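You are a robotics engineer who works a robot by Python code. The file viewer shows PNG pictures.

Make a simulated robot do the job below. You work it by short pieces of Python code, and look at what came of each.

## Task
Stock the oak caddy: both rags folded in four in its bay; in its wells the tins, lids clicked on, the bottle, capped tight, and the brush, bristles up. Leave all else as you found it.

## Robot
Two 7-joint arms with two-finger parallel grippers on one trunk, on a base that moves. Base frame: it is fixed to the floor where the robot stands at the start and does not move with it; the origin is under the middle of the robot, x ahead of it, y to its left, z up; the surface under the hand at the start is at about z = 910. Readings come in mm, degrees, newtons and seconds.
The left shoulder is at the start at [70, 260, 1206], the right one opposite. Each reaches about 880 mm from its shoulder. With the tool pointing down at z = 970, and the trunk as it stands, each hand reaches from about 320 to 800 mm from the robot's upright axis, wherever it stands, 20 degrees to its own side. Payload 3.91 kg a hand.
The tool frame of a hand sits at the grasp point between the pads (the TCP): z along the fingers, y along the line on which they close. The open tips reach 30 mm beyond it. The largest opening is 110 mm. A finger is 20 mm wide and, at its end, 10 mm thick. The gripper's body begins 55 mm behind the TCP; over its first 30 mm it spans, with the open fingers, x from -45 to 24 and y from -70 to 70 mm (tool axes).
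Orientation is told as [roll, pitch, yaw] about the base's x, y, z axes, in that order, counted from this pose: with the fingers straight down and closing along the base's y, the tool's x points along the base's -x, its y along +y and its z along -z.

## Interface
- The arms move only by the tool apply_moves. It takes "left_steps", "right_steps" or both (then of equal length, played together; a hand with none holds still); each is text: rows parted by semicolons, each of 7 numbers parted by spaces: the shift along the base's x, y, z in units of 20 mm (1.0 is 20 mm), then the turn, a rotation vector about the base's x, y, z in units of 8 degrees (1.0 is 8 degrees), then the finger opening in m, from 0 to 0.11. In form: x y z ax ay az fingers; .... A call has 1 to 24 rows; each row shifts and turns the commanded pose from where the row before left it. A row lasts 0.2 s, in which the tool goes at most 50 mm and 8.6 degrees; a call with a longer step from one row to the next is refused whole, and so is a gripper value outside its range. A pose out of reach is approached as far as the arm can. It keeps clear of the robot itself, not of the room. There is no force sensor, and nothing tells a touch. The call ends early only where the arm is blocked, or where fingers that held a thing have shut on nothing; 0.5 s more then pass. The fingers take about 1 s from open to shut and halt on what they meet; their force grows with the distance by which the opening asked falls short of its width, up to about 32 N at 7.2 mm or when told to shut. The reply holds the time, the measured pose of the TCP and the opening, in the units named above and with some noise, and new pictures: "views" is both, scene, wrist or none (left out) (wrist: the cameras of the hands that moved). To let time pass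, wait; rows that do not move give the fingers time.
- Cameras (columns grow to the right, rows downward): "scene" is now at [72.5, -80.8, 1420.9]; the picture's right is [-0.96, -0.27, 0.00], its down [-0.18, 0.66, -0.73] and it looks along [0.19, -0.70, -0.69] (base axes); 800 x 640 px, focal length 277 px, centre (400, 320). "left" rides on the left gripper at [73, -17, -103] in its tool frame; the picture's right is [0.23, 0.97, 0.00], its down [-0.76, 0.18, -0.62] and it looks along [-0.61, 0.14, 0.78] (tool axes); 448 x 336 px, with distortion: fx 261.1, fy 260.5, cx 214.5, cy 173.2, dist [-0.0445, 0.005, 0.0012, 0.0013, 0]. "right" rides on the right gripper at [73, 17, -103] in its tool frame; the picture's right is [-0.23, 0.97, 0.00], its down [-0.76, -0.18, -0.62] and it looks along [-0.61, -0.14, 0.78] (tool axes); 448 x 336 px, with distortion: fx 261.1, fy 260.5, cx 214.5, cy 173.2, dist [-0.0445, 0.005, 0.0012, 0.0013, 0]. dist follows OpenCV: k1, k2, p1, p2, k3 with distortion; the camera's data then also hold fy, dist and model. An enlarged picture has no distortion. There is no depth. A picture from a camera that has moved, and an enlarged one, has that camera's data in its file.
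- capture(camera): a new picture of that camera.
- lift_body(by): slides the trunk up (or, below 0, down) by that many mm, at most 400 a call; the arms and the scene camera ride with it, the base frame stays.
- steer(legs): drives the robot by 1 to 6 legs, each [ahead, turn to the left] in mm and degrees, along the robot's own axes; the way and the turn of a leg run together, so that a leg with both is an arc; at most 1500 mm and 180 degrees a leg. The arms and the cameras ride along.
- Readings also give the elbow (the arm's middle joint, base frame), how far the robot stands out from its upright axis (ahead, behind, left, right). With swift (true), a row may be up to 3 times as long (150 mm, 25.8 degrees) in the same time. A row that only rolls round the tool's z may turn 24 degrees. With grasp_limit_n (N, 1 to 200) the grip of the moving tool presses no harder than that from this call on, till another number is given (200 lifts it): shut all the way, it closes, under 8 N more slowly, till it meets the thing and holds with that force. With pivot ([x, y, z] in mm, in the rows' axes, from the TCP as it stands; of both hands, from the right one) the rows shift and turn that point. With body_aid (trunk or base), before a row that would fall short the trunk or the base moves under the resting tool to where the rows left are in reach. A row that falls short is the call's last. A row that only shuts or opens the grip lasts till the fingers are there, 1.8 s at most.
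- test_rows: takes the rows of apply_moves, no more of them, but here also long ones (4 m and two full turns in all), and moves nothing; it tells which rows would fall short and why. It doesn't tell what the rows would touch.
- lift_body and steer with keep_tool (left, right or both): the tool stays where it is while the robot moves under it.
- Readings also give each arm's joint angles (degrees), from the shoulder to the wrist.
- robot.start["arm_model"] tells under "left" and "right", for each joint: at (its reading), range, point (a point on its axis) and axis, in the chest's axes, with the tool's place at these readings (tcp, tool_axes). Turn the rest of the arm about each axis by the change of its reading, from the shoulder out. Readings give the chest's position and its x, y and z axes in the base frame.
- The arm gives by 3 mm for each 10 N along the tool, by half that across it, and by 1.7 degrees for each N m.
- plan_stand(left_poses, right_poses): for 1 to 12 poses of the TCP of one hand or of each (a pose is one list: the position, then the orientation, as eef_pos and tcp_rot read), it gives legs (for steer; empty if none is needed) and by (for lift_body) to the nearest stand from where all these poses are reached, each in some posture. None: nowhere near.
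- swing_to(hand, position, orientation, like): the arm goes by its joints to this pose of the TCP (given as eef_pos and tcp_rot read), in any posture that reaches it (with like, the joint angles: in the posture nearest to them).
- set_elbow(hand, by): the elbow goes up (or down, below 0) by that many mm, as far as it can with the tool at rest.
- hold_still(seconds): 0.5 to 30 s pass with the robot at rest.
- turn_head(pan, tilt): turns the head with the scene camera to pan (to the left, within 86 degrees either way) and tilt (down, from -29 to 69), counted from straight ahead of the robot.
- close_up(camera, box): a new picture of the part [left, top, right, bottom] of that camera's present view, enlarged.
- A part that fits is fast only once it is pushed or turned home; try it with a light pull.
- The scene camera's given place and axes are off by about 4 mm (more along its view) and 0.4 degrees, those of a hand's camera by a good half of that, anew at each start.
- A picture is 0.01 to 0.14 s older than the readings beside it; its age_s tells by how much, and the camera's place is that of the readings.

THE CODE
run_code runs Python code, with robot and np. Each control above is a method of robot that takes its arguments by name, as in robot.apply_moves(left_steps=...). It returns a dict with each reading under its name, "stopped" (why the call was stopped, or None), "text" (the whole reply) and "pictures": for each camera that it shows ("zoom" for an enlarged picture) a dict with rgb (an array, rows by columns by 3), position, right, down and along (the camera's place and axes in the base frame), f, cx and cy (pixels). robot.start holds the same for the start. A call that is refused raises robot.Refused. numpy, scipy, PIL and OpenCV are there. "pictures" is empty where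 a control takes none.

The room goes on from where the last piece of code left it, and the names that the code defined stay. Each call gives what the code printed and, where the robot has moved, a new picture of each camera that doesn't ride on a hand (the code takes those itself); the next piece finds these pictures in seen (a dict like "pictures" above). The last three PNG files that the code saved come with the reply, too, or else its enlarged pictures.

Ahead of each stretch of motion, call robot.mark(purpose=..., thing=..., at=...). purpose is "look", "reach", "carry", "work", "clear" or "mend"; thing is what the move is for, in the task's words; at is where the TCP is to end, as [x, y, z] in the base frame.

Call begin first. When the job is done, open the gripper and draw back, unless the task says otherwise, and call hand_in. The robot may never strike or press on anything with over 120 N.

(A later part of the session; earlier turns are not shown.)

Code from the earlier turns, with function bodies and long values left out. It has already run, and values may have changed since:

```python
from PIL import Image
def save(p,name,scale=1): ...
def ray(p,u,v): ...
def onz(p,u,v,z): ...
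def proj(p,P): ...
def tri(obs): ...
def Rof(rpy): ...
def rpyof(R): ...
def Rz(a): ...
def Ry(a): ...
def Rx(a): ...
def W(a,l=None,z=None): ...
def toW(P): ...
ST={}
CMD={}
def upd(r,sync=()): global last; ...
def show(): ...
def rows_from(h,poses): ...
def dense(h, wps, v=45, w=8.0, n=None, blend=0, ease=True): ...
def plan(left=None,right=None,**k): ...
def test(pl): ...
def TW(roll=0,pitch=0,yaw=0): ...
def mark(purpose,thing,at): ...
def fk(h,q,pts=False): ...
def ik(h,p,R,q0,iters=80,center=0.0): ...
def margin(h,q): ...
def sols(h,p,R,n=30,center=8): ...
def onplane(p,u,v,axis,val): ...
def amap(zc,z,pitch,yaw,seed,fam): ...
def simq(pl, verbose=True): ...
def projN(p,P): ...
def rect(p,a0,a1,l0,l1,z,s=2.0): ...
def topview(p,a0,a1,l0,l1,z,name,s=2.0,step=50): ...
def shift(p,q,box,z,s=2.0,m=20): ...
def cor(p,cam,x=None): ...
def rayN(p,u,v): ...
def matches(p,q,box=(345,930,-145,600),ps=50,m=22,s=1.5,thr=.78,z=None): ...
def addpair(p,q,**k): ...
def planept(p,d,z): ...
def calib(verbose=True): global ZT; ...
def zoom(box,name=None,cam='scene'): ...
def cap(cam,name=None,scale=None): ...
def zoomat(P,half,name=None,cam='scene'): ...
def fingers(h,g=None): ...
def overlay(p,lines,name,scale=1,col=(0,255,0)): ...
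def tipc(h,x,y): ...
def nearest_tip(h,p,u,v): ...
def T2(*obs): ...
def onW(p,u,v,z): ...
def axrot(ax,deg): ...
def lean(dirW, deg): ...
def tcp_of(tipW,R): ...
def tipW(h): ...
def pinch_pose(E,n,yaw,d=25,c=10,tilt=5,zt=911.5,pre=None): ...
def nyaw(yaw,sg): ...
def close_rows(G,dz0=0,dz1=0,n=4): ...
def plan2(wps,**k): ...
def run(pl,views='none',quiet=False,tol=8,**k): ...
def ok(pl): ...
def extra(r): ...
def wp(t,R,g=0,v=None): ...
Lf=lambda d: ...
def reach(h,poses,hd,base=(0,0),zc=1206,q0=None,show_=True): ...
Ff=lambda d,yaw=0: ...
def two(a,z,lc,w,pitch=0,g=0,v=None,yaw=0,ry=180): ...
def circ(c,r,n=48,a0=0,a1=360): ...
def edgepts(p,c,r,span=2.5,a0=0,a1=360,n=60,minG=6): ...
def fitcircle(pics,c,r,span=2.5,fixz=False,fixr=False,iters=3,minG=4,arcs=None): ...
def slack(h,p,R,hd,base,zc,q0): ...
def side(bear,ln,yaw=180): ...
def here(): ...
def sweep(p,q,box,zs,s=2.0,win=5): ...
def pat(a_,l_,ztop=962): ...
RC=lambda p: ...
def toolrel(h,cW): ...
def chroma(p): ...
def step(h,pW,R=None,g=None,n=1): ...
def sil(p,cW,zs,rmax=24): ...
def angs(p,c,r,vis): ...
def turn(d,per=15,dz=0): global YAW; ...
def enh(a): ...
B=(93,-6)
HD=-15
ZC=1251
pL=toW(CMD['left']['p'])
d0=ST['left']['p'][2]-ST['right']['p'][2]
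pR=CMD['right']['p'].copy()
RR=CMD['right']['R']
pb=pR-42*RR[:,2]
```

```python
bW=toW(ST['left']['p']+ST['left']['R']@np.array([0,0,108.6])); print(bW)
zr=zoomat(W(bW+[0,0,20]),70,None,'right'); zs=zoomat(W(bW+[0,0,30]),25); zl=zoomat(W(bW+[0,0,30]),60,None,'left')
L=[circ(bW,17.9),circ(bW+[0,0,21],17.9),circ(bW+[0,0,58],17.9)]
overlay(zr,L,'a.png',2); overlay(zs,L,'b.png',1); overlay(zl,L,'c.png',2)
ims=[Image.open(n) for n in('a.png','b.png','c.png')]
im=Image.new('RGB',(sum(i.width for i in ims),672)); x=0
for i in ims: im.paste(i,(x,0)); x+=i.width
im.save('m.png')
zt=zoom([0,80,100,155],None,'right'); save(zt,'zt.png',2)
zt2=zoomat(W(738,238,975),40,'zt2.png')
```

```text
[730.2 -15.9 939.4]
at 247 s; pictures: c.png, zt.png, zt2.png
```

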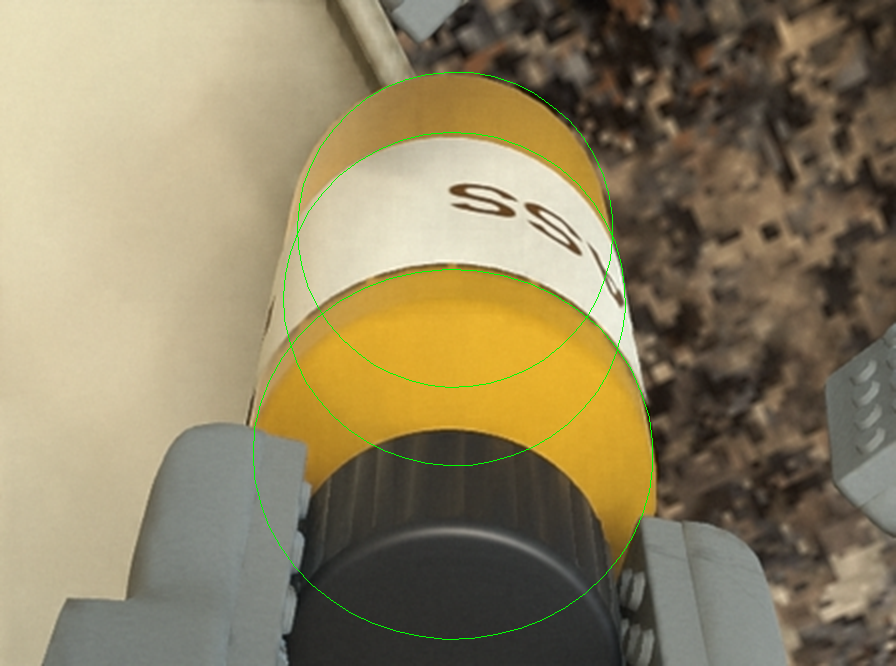

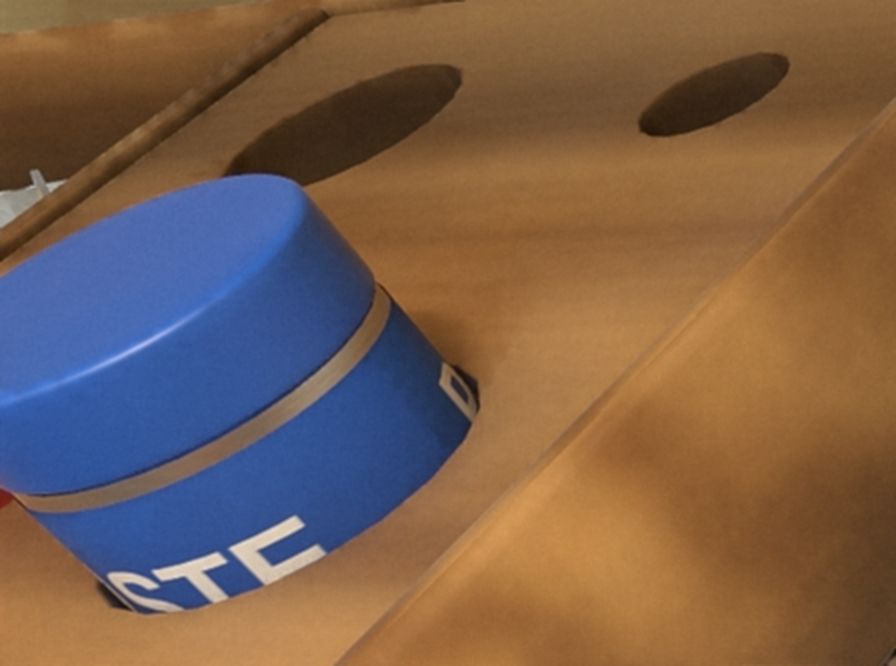

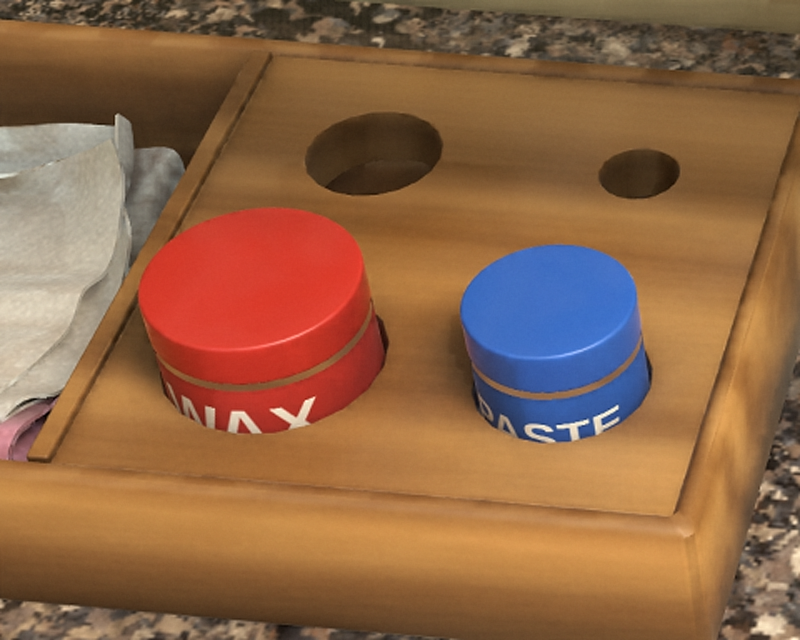

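```python
arcsR=(130,250); arcsS=(120,240); arcsL=(170,290)
for nm,zz,rr in (('label low',21,17.9),('label top',57,17.9),('foot',0.5,17.6)):
    for tag,pics,arcs in (('RSL',[zr,zs,zl],[arcsR,arcsS,arcsL]),('RS',[zr,zs],[arcsR,arcsS]),('SL',[zs,zl],[arcsS,arcsL])):
        try:
            x,res,n=fitcircle(pics,bW+[0,0,zz],rr,span=1.5,fixr=True,arcs=arcs); print(nm,tag,x.round(1),res,n,toolrel('left',x[:3]).round(1))
        except Exception as e: print(nm,tag,e)
zw=zoomat(W(826,240,958),28)
for c,rr in (([825.3,278,958],19.3),([826.6,200,958],11.4)):
    print(fitcircle([zw],c,rr,fixz=True), fitcircle([zt],c,rr,fixz=True), fitcircle([zw,zt],c,rr))
Image.open('m.png').save('m.png')
```

```text
label low RSL [730.5 -16.1 961.9  17.9] 0.11 [27, 59, 59] [ 0.  -0.5 86.1]
label low RS [731.1 -16.2 961.3  17.9] 0.09 [23, 59] [-0.3 -1.  86.7]
label low SL [730.5 -16.1 961.8  17.9] 0.09 [60, 60] [ 0.  -0.4 86.2]
label top RSL [730.4 -16.1 995.9  17.9] 0.09 [12, 60, 60] [ 0.2 -0.5 52.1]
label top RS [726.5 -16.4 999.7  17.9] 0.2 [48, 60] [ 2.9  2.3 48.3]
label top SL [730.4 -16.1 995.9  17.9] 0.08 [60, 60] [ 0.2 -0.4 52.1]
foot RSL [730.5 -16.3 939.9  17.6] 0.35 [59, 38, 59] [  0.1  -0.4 108.1]
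foot RS [727.  -17.3 944.4  17.6] 0.14 [59, 27] [  3.2   1.5 103.6]
foot SL [730.7 -16.1 938.8  17.6] 0.06 [37, 58] [ -0.1  -0.5 109.2]
(array([825.2, 278.2, 958. ,  19.4]), 0.09, [60]) (array([827.6, 280.3, 958. ,  19.4]), 0.18, [46]) (array([824.2, 277.6, 959. ,  19.3]), 0.14, [60, 35])
(array([826.6, 200.3, 958. ,  11.5]), 0.06, [60]) (array([828.7, 202. , 958. ,  11.5]), 0.11, [60]) (array([825.5, 199.8, 959.1,  11.4]), 0.25, [60, 50])
at 247 s; pictures: none, as the robot has not moved
```

```python
Rb=TW(0,0,90)
mark('carry','bottle into its well',W(825.2,278.1,1049))
pl=plan(left=[(W(772,45,1083),TW(0,0,62),0),(W(812,150,1085),TW(0,0,76),0),(W(823,245,1082),TW(0,0,87),0),(W(825.2,278.6,1074),Rb,0,20)],v=36,blend=1)
if ok(pl): r=run(pl)
bW=toW(ST['left']['p']+ST['left']['R']@np.array([0,0.1,109])); print('foot',bW)
zl=zoomat(W(825,278,975),60,None,'left'); zs=zoomat(W(825,278,975),25)
L=[circ(bW,17.7),circ([825.2,278.1,958],19.3)]
overlay(zl,L,'zl.png',2); overlay(zs,L,'zs.png',1.5)
```

```text
every row is in reach
left W [ 825.2  278.1 1073.1] rpyW [-0.2  0.  90.1] gap 25.0 err [ 0.  -0.5 -0.9] q [114.8, 30.8, -140.9, 56.5, -69.3, 37.8, -141.7] elbW [ 577.4  315.8 1369. ]
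right W [679.  -32.3 988.1] rpyW [  -0.2   82.2 -162.2] gap 52.0 err [-0.2 -1.  -0. ] q [77.6, -0.7, -130.0, 93.8, 49.5, -60.5, -106.3] elbW [ 453.  -343.2 1150. ]
t 249.4 base [-14.0, -90.7, -110.4] chestW [  93.5   -6.7 1250.5] stopped None
foot [825.5 278.1 964.1]
at 249 s; pictures: scene, zl.png, zs.png
```

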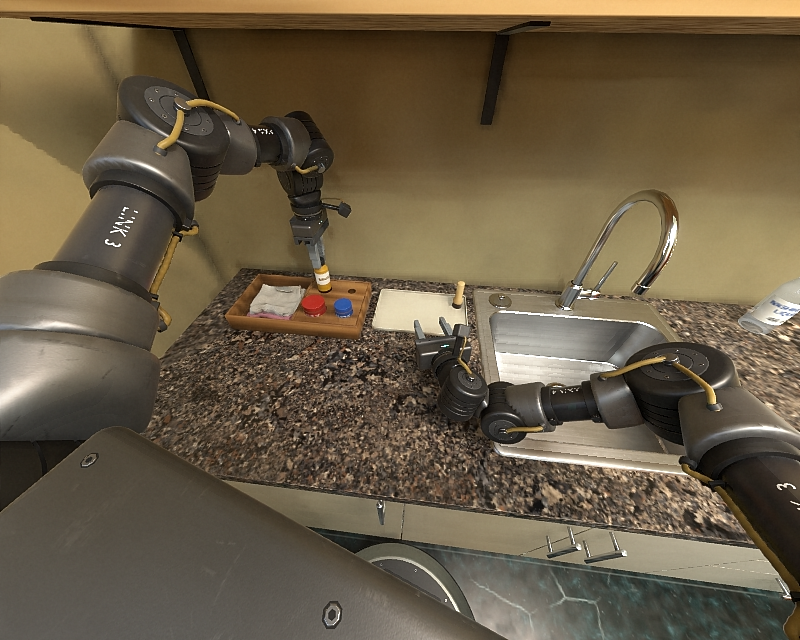

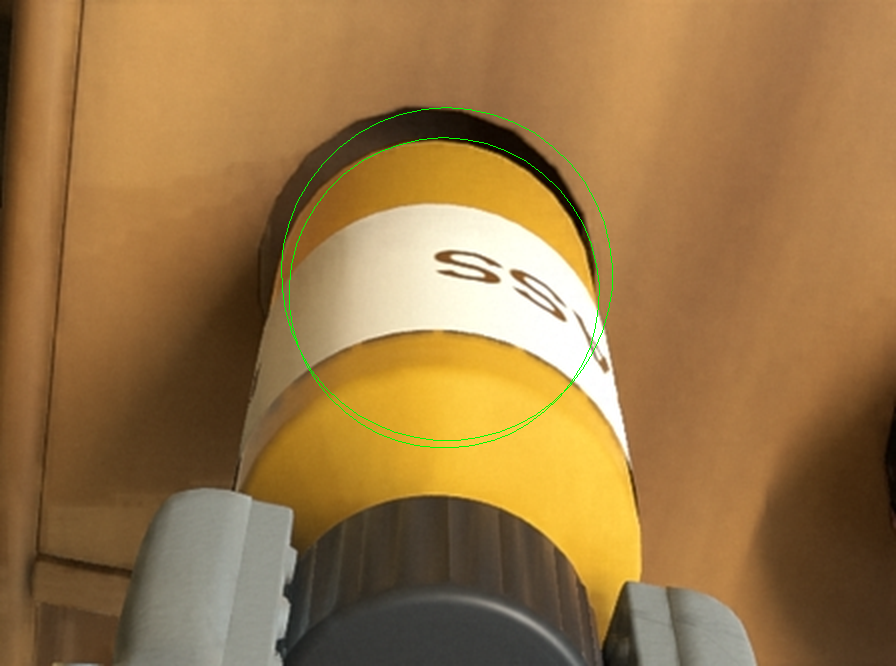

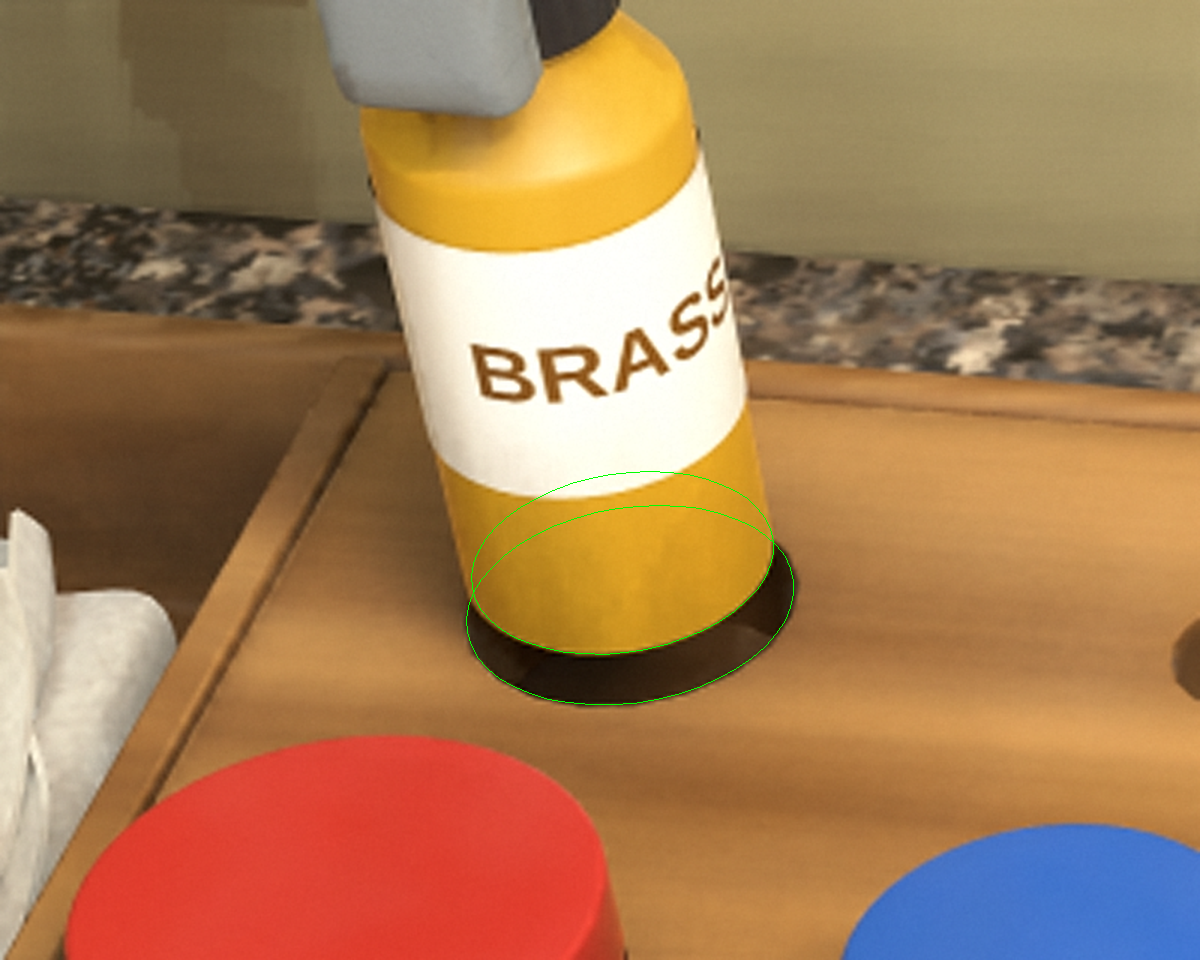

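```python
xw,res,n=fitcircle([zl,zw],[827.3,278.8,956.8],19.4,span=1.5,arcs=[(225,355),None]); print('well',xw,res,n)
xw2,res,n=fitcircle([zl,zs],[827.3,278.8,956.8],19.4,span=1.5,arcs=[(225,355),(130,290)],fixr=True); print('well',xw2,res,n)
xf,res,n=fitcircle([zl,zs],bW+[.6,0,0],17.7,span=1.2,arcs=[(220,320),(140,270)],fixr=True); print('foot',xf,res,n)
xl,res,n=fitcircle([zl,zs],bW+[.6,0,23],17.9,span=1.5,arcs=[(220,320),(140,270)],fixr=True); print('label',xl,res,n)
overlay(zl,[circ(xf[:3],17.7),circ(xw[:3],xw[3]),circ(xl[:3],17.9)],'zl.png',2)
```

```text
well [827.5 279.2 956.1  19.5] 0.08 [60, 60]
well [827.5 279.2 955.8  19.4] 0.08 [60, 60]
foot [826.4 278.7 963.2  17.7] 0.07 [60, 60]
label [826.2 278.4 986.5  17.9] 0.09 [59, 60]
at 249 s; pictures: zl.png
```

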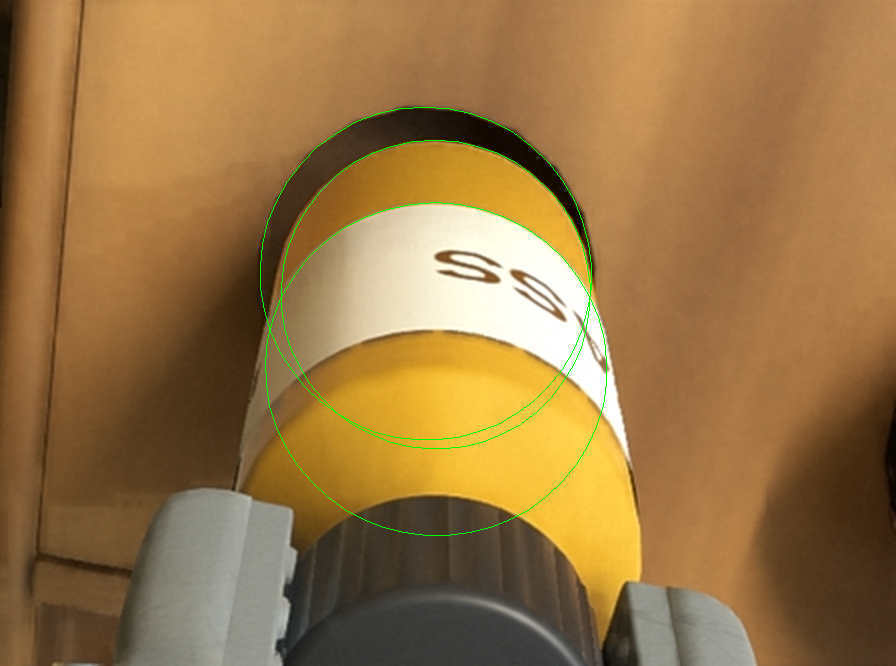

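```python
r=run({'left':[(W(826.3,279.1,1070),Rb,0),(W(826.3,279.1,1066),Rb,0),(W(826.3,279.1,1061),Rb,0)]})
e=ST['left']['p'][2]-CMD['left']['p'][2]
if e<0.3:
    r=step('left',(826.3,279.1,1048.5),n=3)
zl=zoomat(W(825,278,975),60,None,'left'); save(zl,'zl.png',2); zs=zoomat(W(825,278,985),30,'zs.png')
```

```text
left W [ 826.3  278.5 1060.5] rpyW [-0.2  0.  90.1] gap 25.0 err [ 0.  -0.6 -0.5] q [113.5, 31.1, -140.5, 56.5, -68.2, 37.0, -141.2] elbW [ 579.3  317.  1362. ]
right W [679.  -32.  988.1] rpyW [  -0.1   82.2 -162.1] gap 52.0 err [-0.2 -0.7 -0. ] q [77.6, -0.7, -130.0, 93.8, 49.5, -60.5, -106.3] elbW [ 453.  -343.2 1150. ]
t 250.6 base [-14.0, -90.7, -110.4] chestW [  93.5   -6.4 1250.5] stopped None
cmd z 1048.5  meas [ 825.8  278.5 1048.9] err [-0.5 -0.6  0.4] rpy [-0.3  0.  90. ] gap 25.0
at 251 s; pictures: scene, zl.png, zs.png
```

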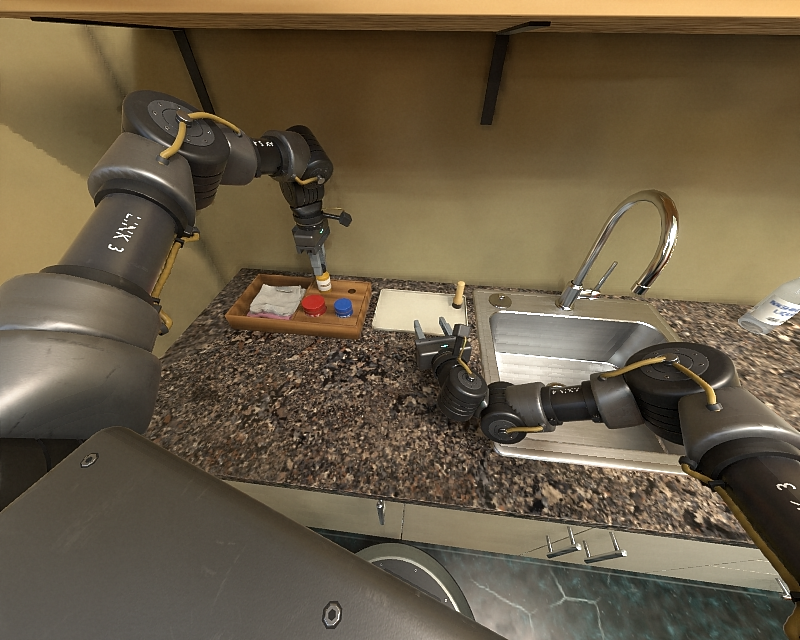

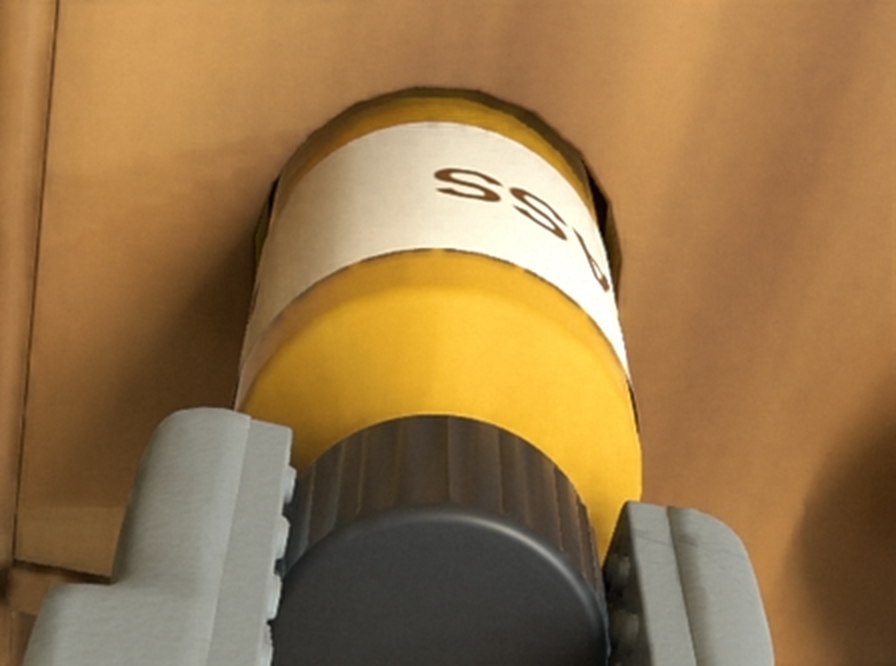

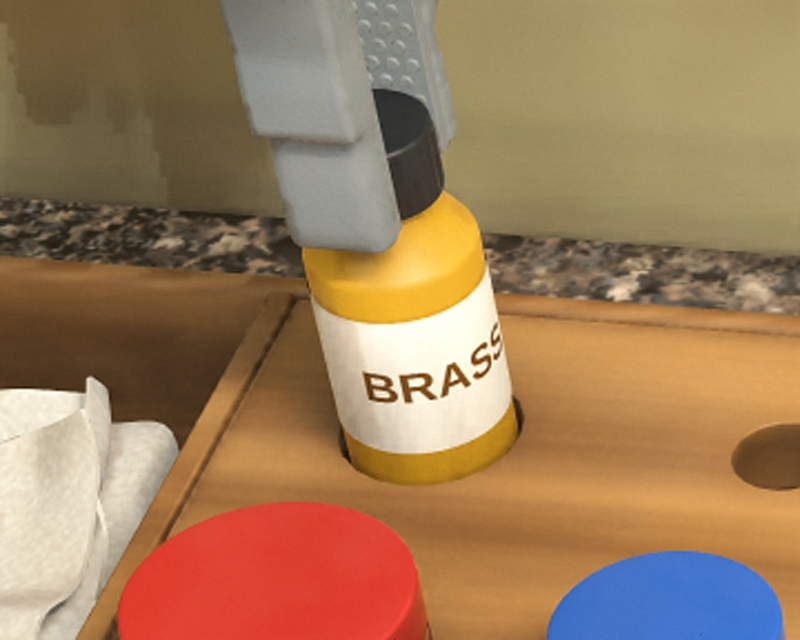

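```python
bear=8
for ln in (82,86):
  for bear,bear2 in ((8,20),(0,10),(15,30)):
    Rp=side(bear,ln); Pp=W(852.8,-104.8,981)
    def flipR(t,b,Rp=Rp,bear=bear): return Rz(b-bear)@axrot(W(np.cos(np.radians(bear)),np.sin(np.radians(bear)),0),t)@Rp
    Ph=W(770,-20,1070)
    for sgn in (1,-1):
        print('lean',ln,'bear',bear,bear2,'sgn',sgn)
        reach('right',[(Pp-45*Rp[:,2],Rp),(Pp,Rp),(Pp+[0,0,60],flipR(sgn*20,bear)),((Pp+Ph)/2+[0,0,45],flipR(sgn*90,(bear+bear2)/2)),(Ph,flipR(sgn*135,bear2)),(Ph,flipR(sgn*180,bear2))],HD,B,ZC)
for P in ((770,-20,1135),(750,0,1135),(730,20,1135),(770,-20,1180)):
    reach('left',[(W(800,150,1100),TW(0,0,90)),(W(P),TW(0,0,90)),(W(P),TW(0,0,110)),(W(P),TW(0,0,140))],HD,B,ZC)
```

```text
lean 82 bear 8 20 sgn 1
right hd -15 (93, -6) 1251
   [  65.    4.  -99.   70.   26.  -42. -109.] e0 m27
   [  64.   -3.  -95.   53.   21.  -32. -107.] e0 m20
   [ 65.   1. -84.  63.  14. -34. -94.] e0 m24
   [ 53.   1. -65.  74.  11. -23. -47.] e0 m24
   [ 47.  -2. -65.  79.  16. -19. -10.] e0 m21
   [ 45.  -4. -66.  77.  25. -20.  30.] e0 m19
lean 82 bear 8 20 sgn -1
right hd -15 (93, -6) 1251
   [  65.    4.  -99.   70.   26.  -42. -109.] e0 m27
   [  64.   -3.  -95.   53.   21.  -32. -107.] e0 m20
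   [  74.   -1. -102.   62.   15.  -44. -115.] e0 m22
   [  95.  -11. -136.   73.    8.  -63. -141.] e0 m11
   [ 100.  -18. -136.   81.  -10.  -71. -165.] e11 m5
   [ 105.  -18. -136.   93.  -45.  -84. -165.] e73 m5
lean 82 bear 0 10 sgn 1
right hd -15 (93, -6) 1251
   [  66.   -1. -102.   67.   30.  -52. -109.] e0 m22
   [  64.   -6.  -97.   51.   24.  -41. -106.] e0 m17
   [ 66.  -2. -87.  61.  20. -43. -94.] e0 m21
   [ 54.  -2. -70.  73.  24. -31. -50.] e0 m21
   [ 47.  -5. -71.  77.  32. -27. -15.] e0 m18
   [ 46.  -9. -72.  73.  41. -25.  25.] e0 m14
lean 82 bear 0 10 sgn -1
right hd -15 (93, -6) 1251
   [  66.   -1. -102.   67.   30.  -52. -109.] e0 m22
   [  64.   -6.  -97.   51.   24.  -41. -106.] e0 m17
   [  75.   -5. -103.   60.   15.  -53. -112.] e0 m18
   [  93.  -14. -129.   69.  -11.  -69. -130.] e0 m9
   [  99.  -22. -140.   76.  -15.  -76. -158.] e0 m1
   [ 104.  -22. -140.   86.  -39.  -79. -170.] e45 m1
lean 82 bear 15 30 sgn 1
right hd -15 (93, -6) 1251
   [  65.    7.  -97.   71.   21.  -33. -109.] e0 m30
   [  64.   -0.  -93.   54.   17.  -24. -108.] e0 m23
   [ 65.   3. -82.  63.   9. -25. -93.] e0 m26
   [ 54.   2. -62.  72.   1. -14. -44.] e0 m25
   [ 48.   1. -60.  77.   2. -10.  -6.] e0 m24
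   [ 45.  -2. -60.  77.  10. -12.  35.] e0 m21
lean 82 bear 15 30 sgn -1
right hd -15 (93, -6) 1251
   [  65.    7.  -97.   71.   21.  -33. -109.] e0 m30
   [  64.   -0.  -93.   54.   17.  -24. -108.] e0 m23
   [  74.    2. -100.   63.   14.  -35. -117.] e0 m25
   [  93.   -8. -137.   73.   24.  -53. -153.] e0 m10
   [ 104.  -17. -137.   83.   -5.  -64. -165.] e19 m6
   [ 107.  -17. -137.   97.  -40.  -84. -165.] e83 m6
lean 86 bear 8 20 sgn 1
right hd -15 (93, -6) 1251
   [  63.    3. -100.   67.   33.  -38. -113.] e0 m26
   [  62.   -4.  -95.   50.   27.  -29. -109.] e0 m19
   [ 64.  -0. -86.  61.  21. -32. -97.] e0 m23
   [ 53.  -1. -67.  74.  17. -27. -48.] e0 m22
   [ 48.  -2. -66.  80.  18. -25. -10.] e0 m21
   [ 47.  -3. -67.  79.  23. -26.  32.] e0 m20
lean 86 bear 8 20 sgn -1
right hd -15 (93, -6) 1251
   [  63.    3. -100.   67.   33.  -38. -113.] e0 m26
   [  62.   -4.  -95.   50.   27.  -29. -109.] e0 m19
   [  73.   -1. -103.   60.   22.  -41. -119.] e0 m22
   [  94.  -10. -137.   73.   16.  -59. -147.] e0 m10
   [ 101.  -16. -137.   82.   -2.  -66. -171.] e10 m1
   [ 109.  -16. -137.   95.  -33.  -75. -171.] e70 m1
lean 86 bear 0 10 sgn 1
right hd -15 (93, -6) 1251
   [  63.   -2. -104.   63.   38.  -48. -113.] e0 m21
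   [  63.   -8.  -98.   47.   30.  -38. -108.] e0 m15
   [ 65.  -4. -89.  58.  27. -41. -97.] e0 m19
   [ 54.  -4. -73.  71.  30. -35. -52.] e0 m19
   [ 49.  -6. -73.  78.  34. -32. -15.] e0 m17
   [ 48.  -8. -73.  76.  39. -32.  27.] e0 m15
lean 86 bear 0 10 sgn -1
right hd -15 (93, -6) 1251
   [  63.   -2. -104.   63.   38.  -48. -113.] e0 m21
   [  63.   -8.  -98.   47.   30.  -38. -108.] e0 m15
   [  73.   -5. -105.   58.   23.  -50. -116.] e0 m18
   [  94.  -13. -132.   71.   -3.  -66. -134.] e0 m10
   [ 101.  -22. -142.   78.  -14.  -72. -155.] e0 m1
   [ 107.  -22. -142.   88.  -37.  -75. -167.] e49 m1
lean 86 bear 15 30 sgn 1
right hd -15 (93, -6) 1251
   [  63.    6.  -98.   68.   28.  -29. -112.] e0 m29
   [  62.   -2.  -93.   51.   23.  -21. -109.] e0 m21
   [ 64.   2. -84.  62.  16. -24. -96.] e0 m25
   [ 54.   2. -64.  73.   6. -19. -45.] e0 m25
   [ 48.   1. -61.  79.   4. -16.  -5.] e0 m24
   [ 47.  -1. -61.  79.   8. -18.  37.] e0 m22
lean 86 bear 15 30 sgn -1
right hd -15 (93, -6) 1251
   [  63.    6.  -98.   68.   28.  -29. -112.] e0 m29
   [  62.   -2.  -93.   51.   23.  -21. -109.] e0 m21
   [  72.    1. -101.   61.   20.  -31. -120.] e0 m24
   [  92.   -6. -137.   72.   28.  -48. -157.] e0 m10
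   [ 104.  -15. -137.   84.   -1.  -58. -169.] e19 m3
   [ 109.  -18. -137.   95.  -35.  -75. -169.] e64 m3
left hd -15 (93, -6) 1251
   [ 116.   22. -131.   64.  -73.   35. -127.] e0 m11
   [ 118.    1. -135.   55.  -70.   47. -114.] e0 m12
   [ 118.    1. -133.   54.  -71.   47.  -95.] e0 m13
   [ 117.    1. -133.   54.  -72.   46.  -65.] e0 m12
left hd -15 (93, -6) 1251
   [ 116.   22. -131.   64.  -73.   35. -127.] e0 m11
   [ 120.    8. -129.   67.  -71.   40. -109.] e0 m13
   [ 120.    8. -128.   66.  -72.   40.  -90.] e0 m12
   [ 119.    8. -127.   66.  -72.   39.  -60.] e0 m12
left hd -15 (93, -6) 1251
   [ 116.   22. -131.   64.  -73.   35. -127.] e0 m11
   [ 122.   13. -125.   76.  -71.   36. -105.] e0 m13
   [ 121.   13. -125.   76.  -71.   36.  -85.] e0 m13
   [ 121.   13. -125.   76.  -72.   36.  -56.] e0 m12
left hd -15 (93, -6) 1251
   [ 116.   22. -131.   64.  -73.   35. -127.] e0 m11
   [ 123.   -2. -142.   53.  -67.   57. -114.] e0 m5
   [ 122.   -2. -141.   52.  -69.   57.  -96.] e0 m6
   [ 122.   -2. -141.   51.  -70.   56.  -67.] e0 m6
at 251 s; pictures: none, as the robot has not moved
```

```python
Pw=W(780,105,1140); Rw=TW(0,0,82)
mark('clear','bottle',Pw)
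p0=CMD['left']['p'].copy()
CMD['left']['g']=50
pl=plan(left=[(W(826,277,1078),Rb,50,18),(W(810,215,1110),TW(0,0,87),50),(Pw,Rw,50)],v=40,blend=1)
pl['left']=[(p0,Rb,50)]+pl['left']
if ok(pl): r=run(pl)
zs=zoomat(W(810,250,985),42,'zs.png')
zb=zoomat(W(853,-105,955),22,'zb.png'); zbr=zoomat(W(853,-105,955),75,None,'right'); save(zbr,'zbr.png',2)
```

```text
every row is in reach
left W [ 779.6  104.  1139.3] rpyW [ 0.2  0.3 82.2] gap 50.0 err [-0.4 -1.  -0.7] q [120.5, 18.4, -130.2, 66.4, -74.9, 38.2, -130.0] elbW [ 568.   235.5 1419. ]
right W [678.9 -31.9 988.1] rpyW [  -0.1   82.2 -162. ] gap 52.0 err [-0.3 -0.6 -0. ] q [77.6, -0.8, -130.0, 93.8, 49.5, -60.5, -106.3] elbW [ 453.  -343.2 1150. ]
t 254.1 base [-14.0, -90.7, -110.4] chestW [  93.4   -6.2 1250.5] stopped None
at 254 s; pictures: scene, zs.png, zb.png, zbr.png
```

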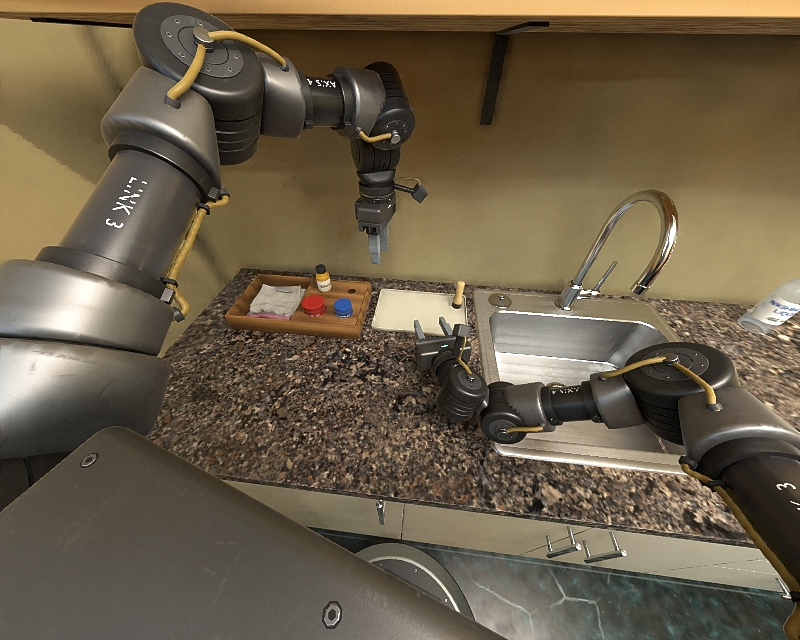

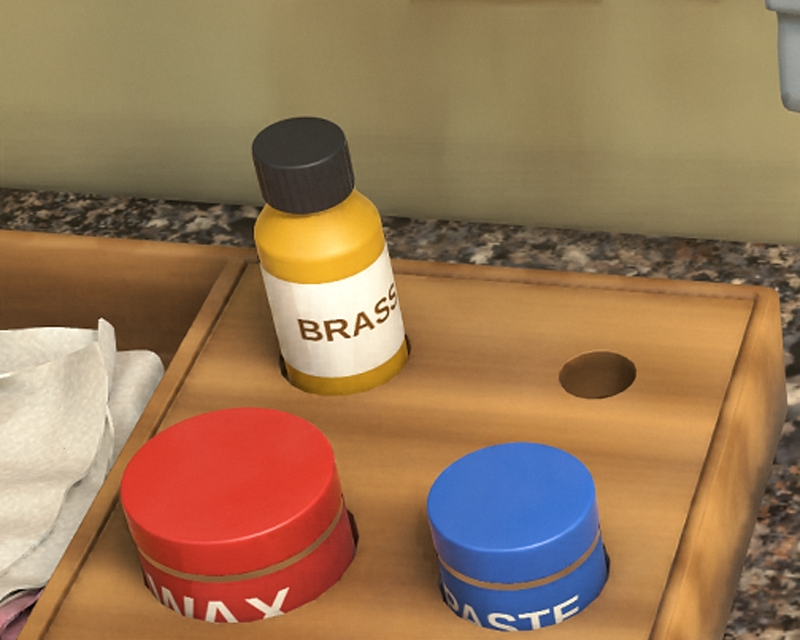

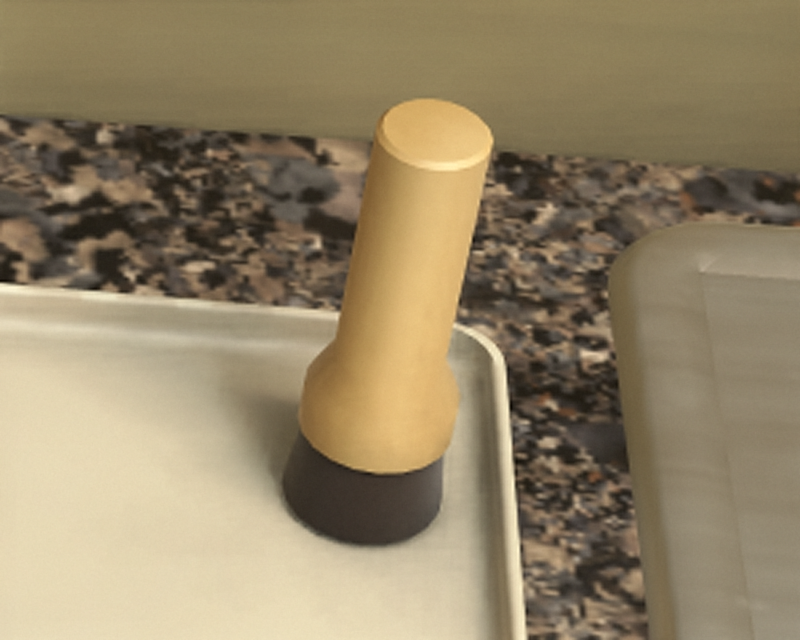

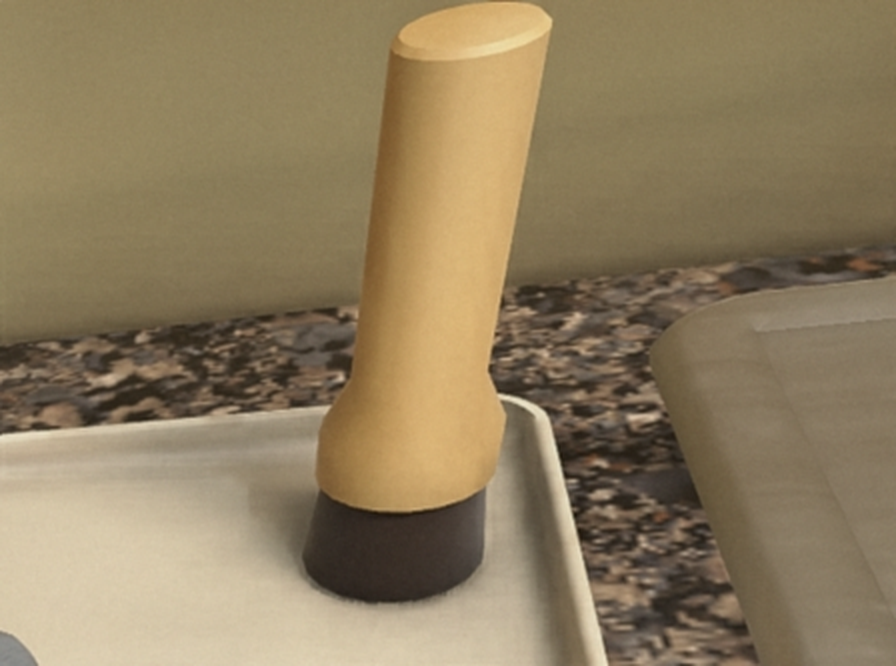

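```python
xt,res,n=fitcircle([zb,zbr],[852.8,-104.8,998],9.8,span=1.8); print('top',xt,res,n)
print('top S',fitcircle([zb],[852.8,-104.8,998],9.8,span=1.5,fixz=True))
xh,res,n=fitcircle([zb,zbr],[852.8,-104.8,930],13.8,span=1.8,arcs=[(110,230),(110,230)]); print('head',xh,res,n)
xb,res,n=fitcircle([zb,zbr],[852.8,-104.8,913],14.5,span=1.8,arcs=[(110,230),(110,230)]); print('foot',xb,res,n)
c=np.array([852.8,-104.8,0]); L=[circ(c+[0,0,998],10),circ(c+[0,0,953],10),circ(c+[0,0,943],14),circ(c+[0,0,930],14),circ(c+[0,0,913],14.5)]
overlay(zb,L,'zb.png',1.3); overlay(zbr,L,'zbr.png',2)
```

```text
top [ 852.3 -103.7  998.5   10. ] 0.21 [56, 49]
top S (array([ 852.9, -104. ,  998. ,   10. ]), 0.14, [58])
head [ 600.9  -73.1 1074.8    2.2] 0.0 []
foot [ 855.4 -104.1  913.8   14.9] 0.14 [50, 25]
at 254 s; pictures: zb.png, zbr.png
```

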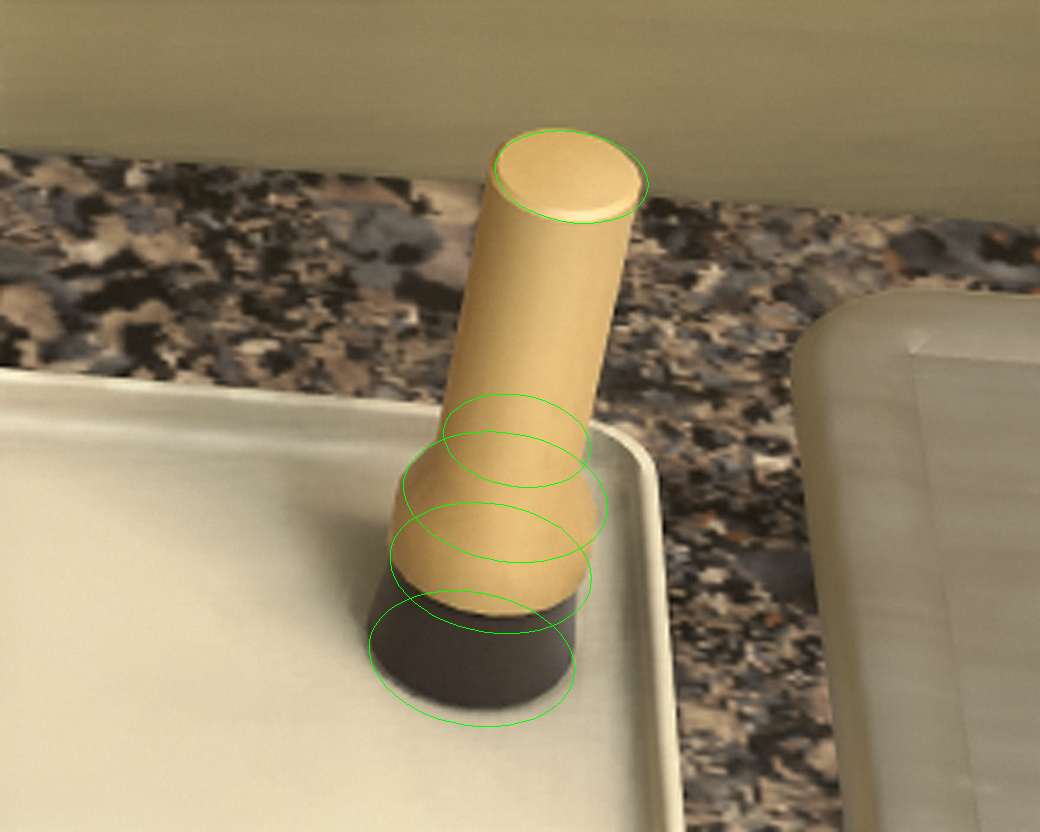

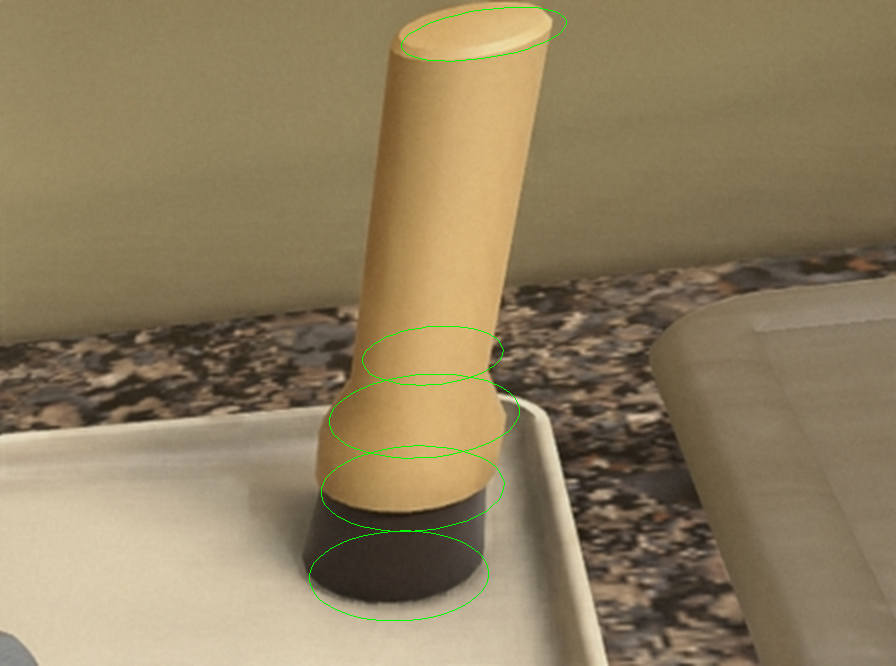

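```python
Rp=side(8,86); PB=W(853,-103.7,983); Pg=PB-8*Rp[:,2]+W(0.3,0.9,0)
mark('reach','brush',Pg)
pl=plan(right=[(Pg-75*Rp[:,2]+[0,0,2],Rp,50),(Pg-25*Rp[:,2],Rp,50,28),(Pg,Rp,50,16)],v=36,blend=.8)
simq(pl)
if ok(pl): r=run(pl)
zbr=zoomat(W(853,-104,965),90,None,'right'); zb=zoomat(W(853,-104,965),25)
xt,res,n=fitcircle([zbr,zb],[852.8,-103.8,998.3],9.8,span=1.8); print('top',xt,res,n,toolrel('right',xt[:3]))
overlay(zbr,[circ(xt[:3],xt[3])],'zbr.png',2); overlay(zb,[circ(xt[:3],xt[3])],'zb.png',1)
```

```text
right 0 [  74.    2. -123.   92.   47.  -57. -111.] err 0 elbW [ 443. -357. 1127.]
right 4 [  66.    4. -105.   71.   35.  -43. -110.] err 0 elbW [ 425. -359. 1086.]
right 7 [  64.   -3.  -99.   54.   28.  -32. -107.] err 0 elbW [ 431. -315. 1081.]
every row is in reach
left W [ 779.7  103.9 1139.4] rpyW [ 0.2  0.3 82.2] gap 50.0 err [-0.3 -1.1 -0.6] q [120.5, 18.4, -130.2, 66.4, -74.8, 38.2, -130.0] elbW [ 567.9  236.5 1419. ]
right W [ 844.9 -105.6  983.8] rpyW [   0.    86.1 -172.1] gap 49.0 err [-0.5 -1.7  0.2] q [70.6, -3.5, -113.6, 54.4, 26.8, -38.3, -91.4] elbW [ 445.4 -316.8 1114. ]
t 256.3 base [-14.0, -90.7, -110.4] chestW [  93.3   -6.6 1250.6] stopped None
top [ 851.1 -104.9  999.7    9.7] 0.26 [59, 60] [16.3  0.2  5.1]
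at 256 s; pictures: scene, zbr.png, zb.png
```

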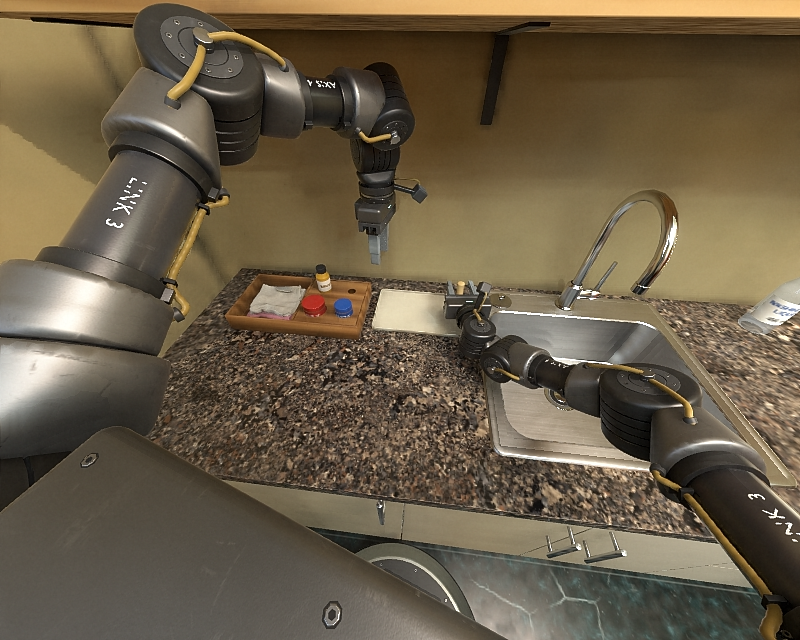

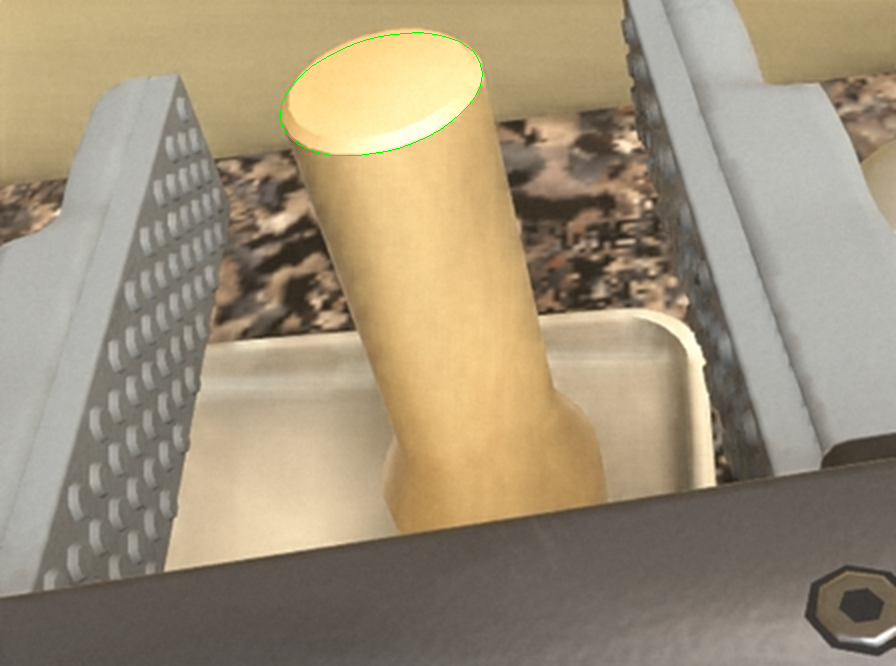

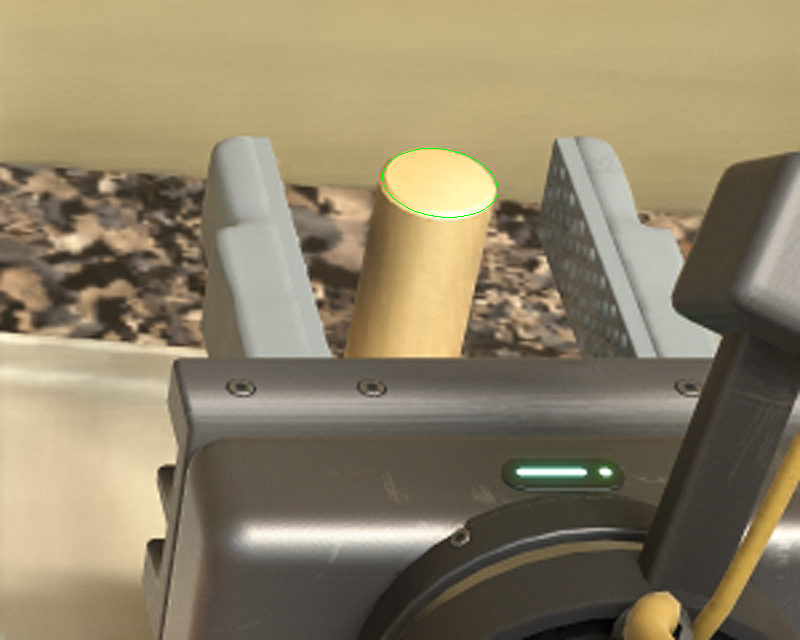

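```python
r=run({'right':[(CMD['right']['p'].copy(),Rp,0)]},grasp_limit_n=20)
zbr=zoomat(W(853,-104,965),90,None,'right'); zb=zoomat(W(853,-104,965),25)
xt,res,n=fitcircle([zbr,zb],[851.5,-104.8,999.3],9.8,span=1.8); print('top',xt,res,n,toolrel('right',xt[:3]))
ENDREL=toolrel('right',xt[:3]); AXREL=ST['right']['R'].T@np.array([0,0,-1.]); print(ENDREL,AXREL)
def flipR(t,b): return Rz(b-8)@axrot(W(np.cos(np.radians(8)),np.sin(np.radians(8)),0),t)@Rp
p0=toW(CMD['right']['p']); Ph=np.array([755,-12,1078.])
N=24; rows=[]
for i in range(1,N+1):
    s=i/N
    t=180*np.clip((i-1.5)/(N-1.5),0,1)
    z_=p0[2]+(Ph[2]-p0[2])*(1-(1-min(s/0.55,1))**2)
    u=np.clip((s-0.06)/0.94,0,1); u=u*u*(3-2*u)
    rows.append((W(p0[0]+(Ph[0]-p0[0])*u,p0[1]+(Ph[1]-p0[1])*u,z_),flipR(t,8+10*u),0))
plf={'right':rows}; simq(plf); ok(plf)
for p,R,g in rows[::2]:
    pts=[p+R@np.array(v) for v in([-45,70,-55],[-45,-70,-55],[24,70,-55],[24,-70,-55],[100,35,-95],[100,0,-95],[100,35,-130])]+[p+R@(ENDREL+83*AXREL)]
    print(toW(p).round(),'lowest',round(min(q[2] for q in pts[:-1])),'bristles',toW(pts[-1]).round())
```

```text
left W [ 779.7  104.  1139.3] rpyW [ 0.2  0.3 82.2] gap 50.0 err [-0.3 -1.  -0.7] q [120.5, 18.4, -130.2, 66.4, -74.8, 38.2, -130.0] elbW [ 567.9  236.5 1419. ]
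right W [ 844.5 -104.9  984.1] rpyW [  -0.3   86.1 -172.4] gap 18.7 err [-0.9 -1.   0.5] q [70.6, -3.5, -113.5, 54.5, 26.8, -38.4, -91.5] elbW [ 445.4 -316.8 1114. ]
t 257.9 base [-14.0, -90.7, -110.4] chestW [  93.3   -6.5 1250.7] stopped None
top [ 851.7 -104.   999.4    9.8] 0.29 [59, 60] [15.7  0.   6.1]
[15.7  0.   6.1] [-1.   0.   0.1]
right 0 [  70.   -2. -109.   57.   26.  -38.  -95.] err 0 elbW [ 445. -323. 1115.]
right 4 [ 65.   1. -89.  65.  23. -35. -87.] err 0 elbW [ 432. -341. 1091.]
right 8 [ 59.   1. -75.  72.  20. -32. -70.] err 0 elbW [ 415. -339. 1060.]
right 12 [ 52.  -1. -66.  77.  18. -30. -50.] err 0 elbW [ 396. -321. 1026.]
right 16 [ 45.  -4. -61.  81.  19. -28. -27.] err 0 elbW [ 376. -298.  998.]
right 20 [ 41.  -6. -59.  83.  20. -27.  -2.] err 0 elbW [ 360. -276.  981.]
right 23 [ 39.  -8. -58.  83.  22. -27.  19.] err 0 elbW [ 354. -264.  975.]
every row is in reach
[ 845. -104.  997.] lowest 956 bristles [ 852. -103.  930.]
[ 844. -103. 1022.] lowest 967 bristles [849. -88. 955.]
[ 839.  -98. 1042.] lowest 972 bristles [842. -65. 982.]
[ 832.  -90. 1057.] lowest 979 bristles [ 831.  -42. 1008.]
[ 822.  -80. 1068.] lowest 987 bristles [ 818.  -21. 1035.]
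[ 810.  -68. 1075.] lowest 998 bristles [ 804.   -3. 1059.]
[ 799.  -56. 1078.] lowest 1007 bristles [ 790.   11. 1080.]
[ 787.  -44. 1078.] lowest 1003 bristles [ 777.   20. 1099.]
[ 776.  -33. 1078.] lowest 988 bristles [ 767.   23. 1116.]
[ 766.  -24. 1078.] lowest 972 bristles [ 761.   20. 1130.]
[ 759.  -16. 1078.] lowest 964 bristles [ 758.   12. 1140.]
[ 756.  -13. 1078.] lowest 965 bristles [ 759.   -1. 1145.]
at 258 s; pictures: scene, 624_zoom.png, 626_zoom.png
```

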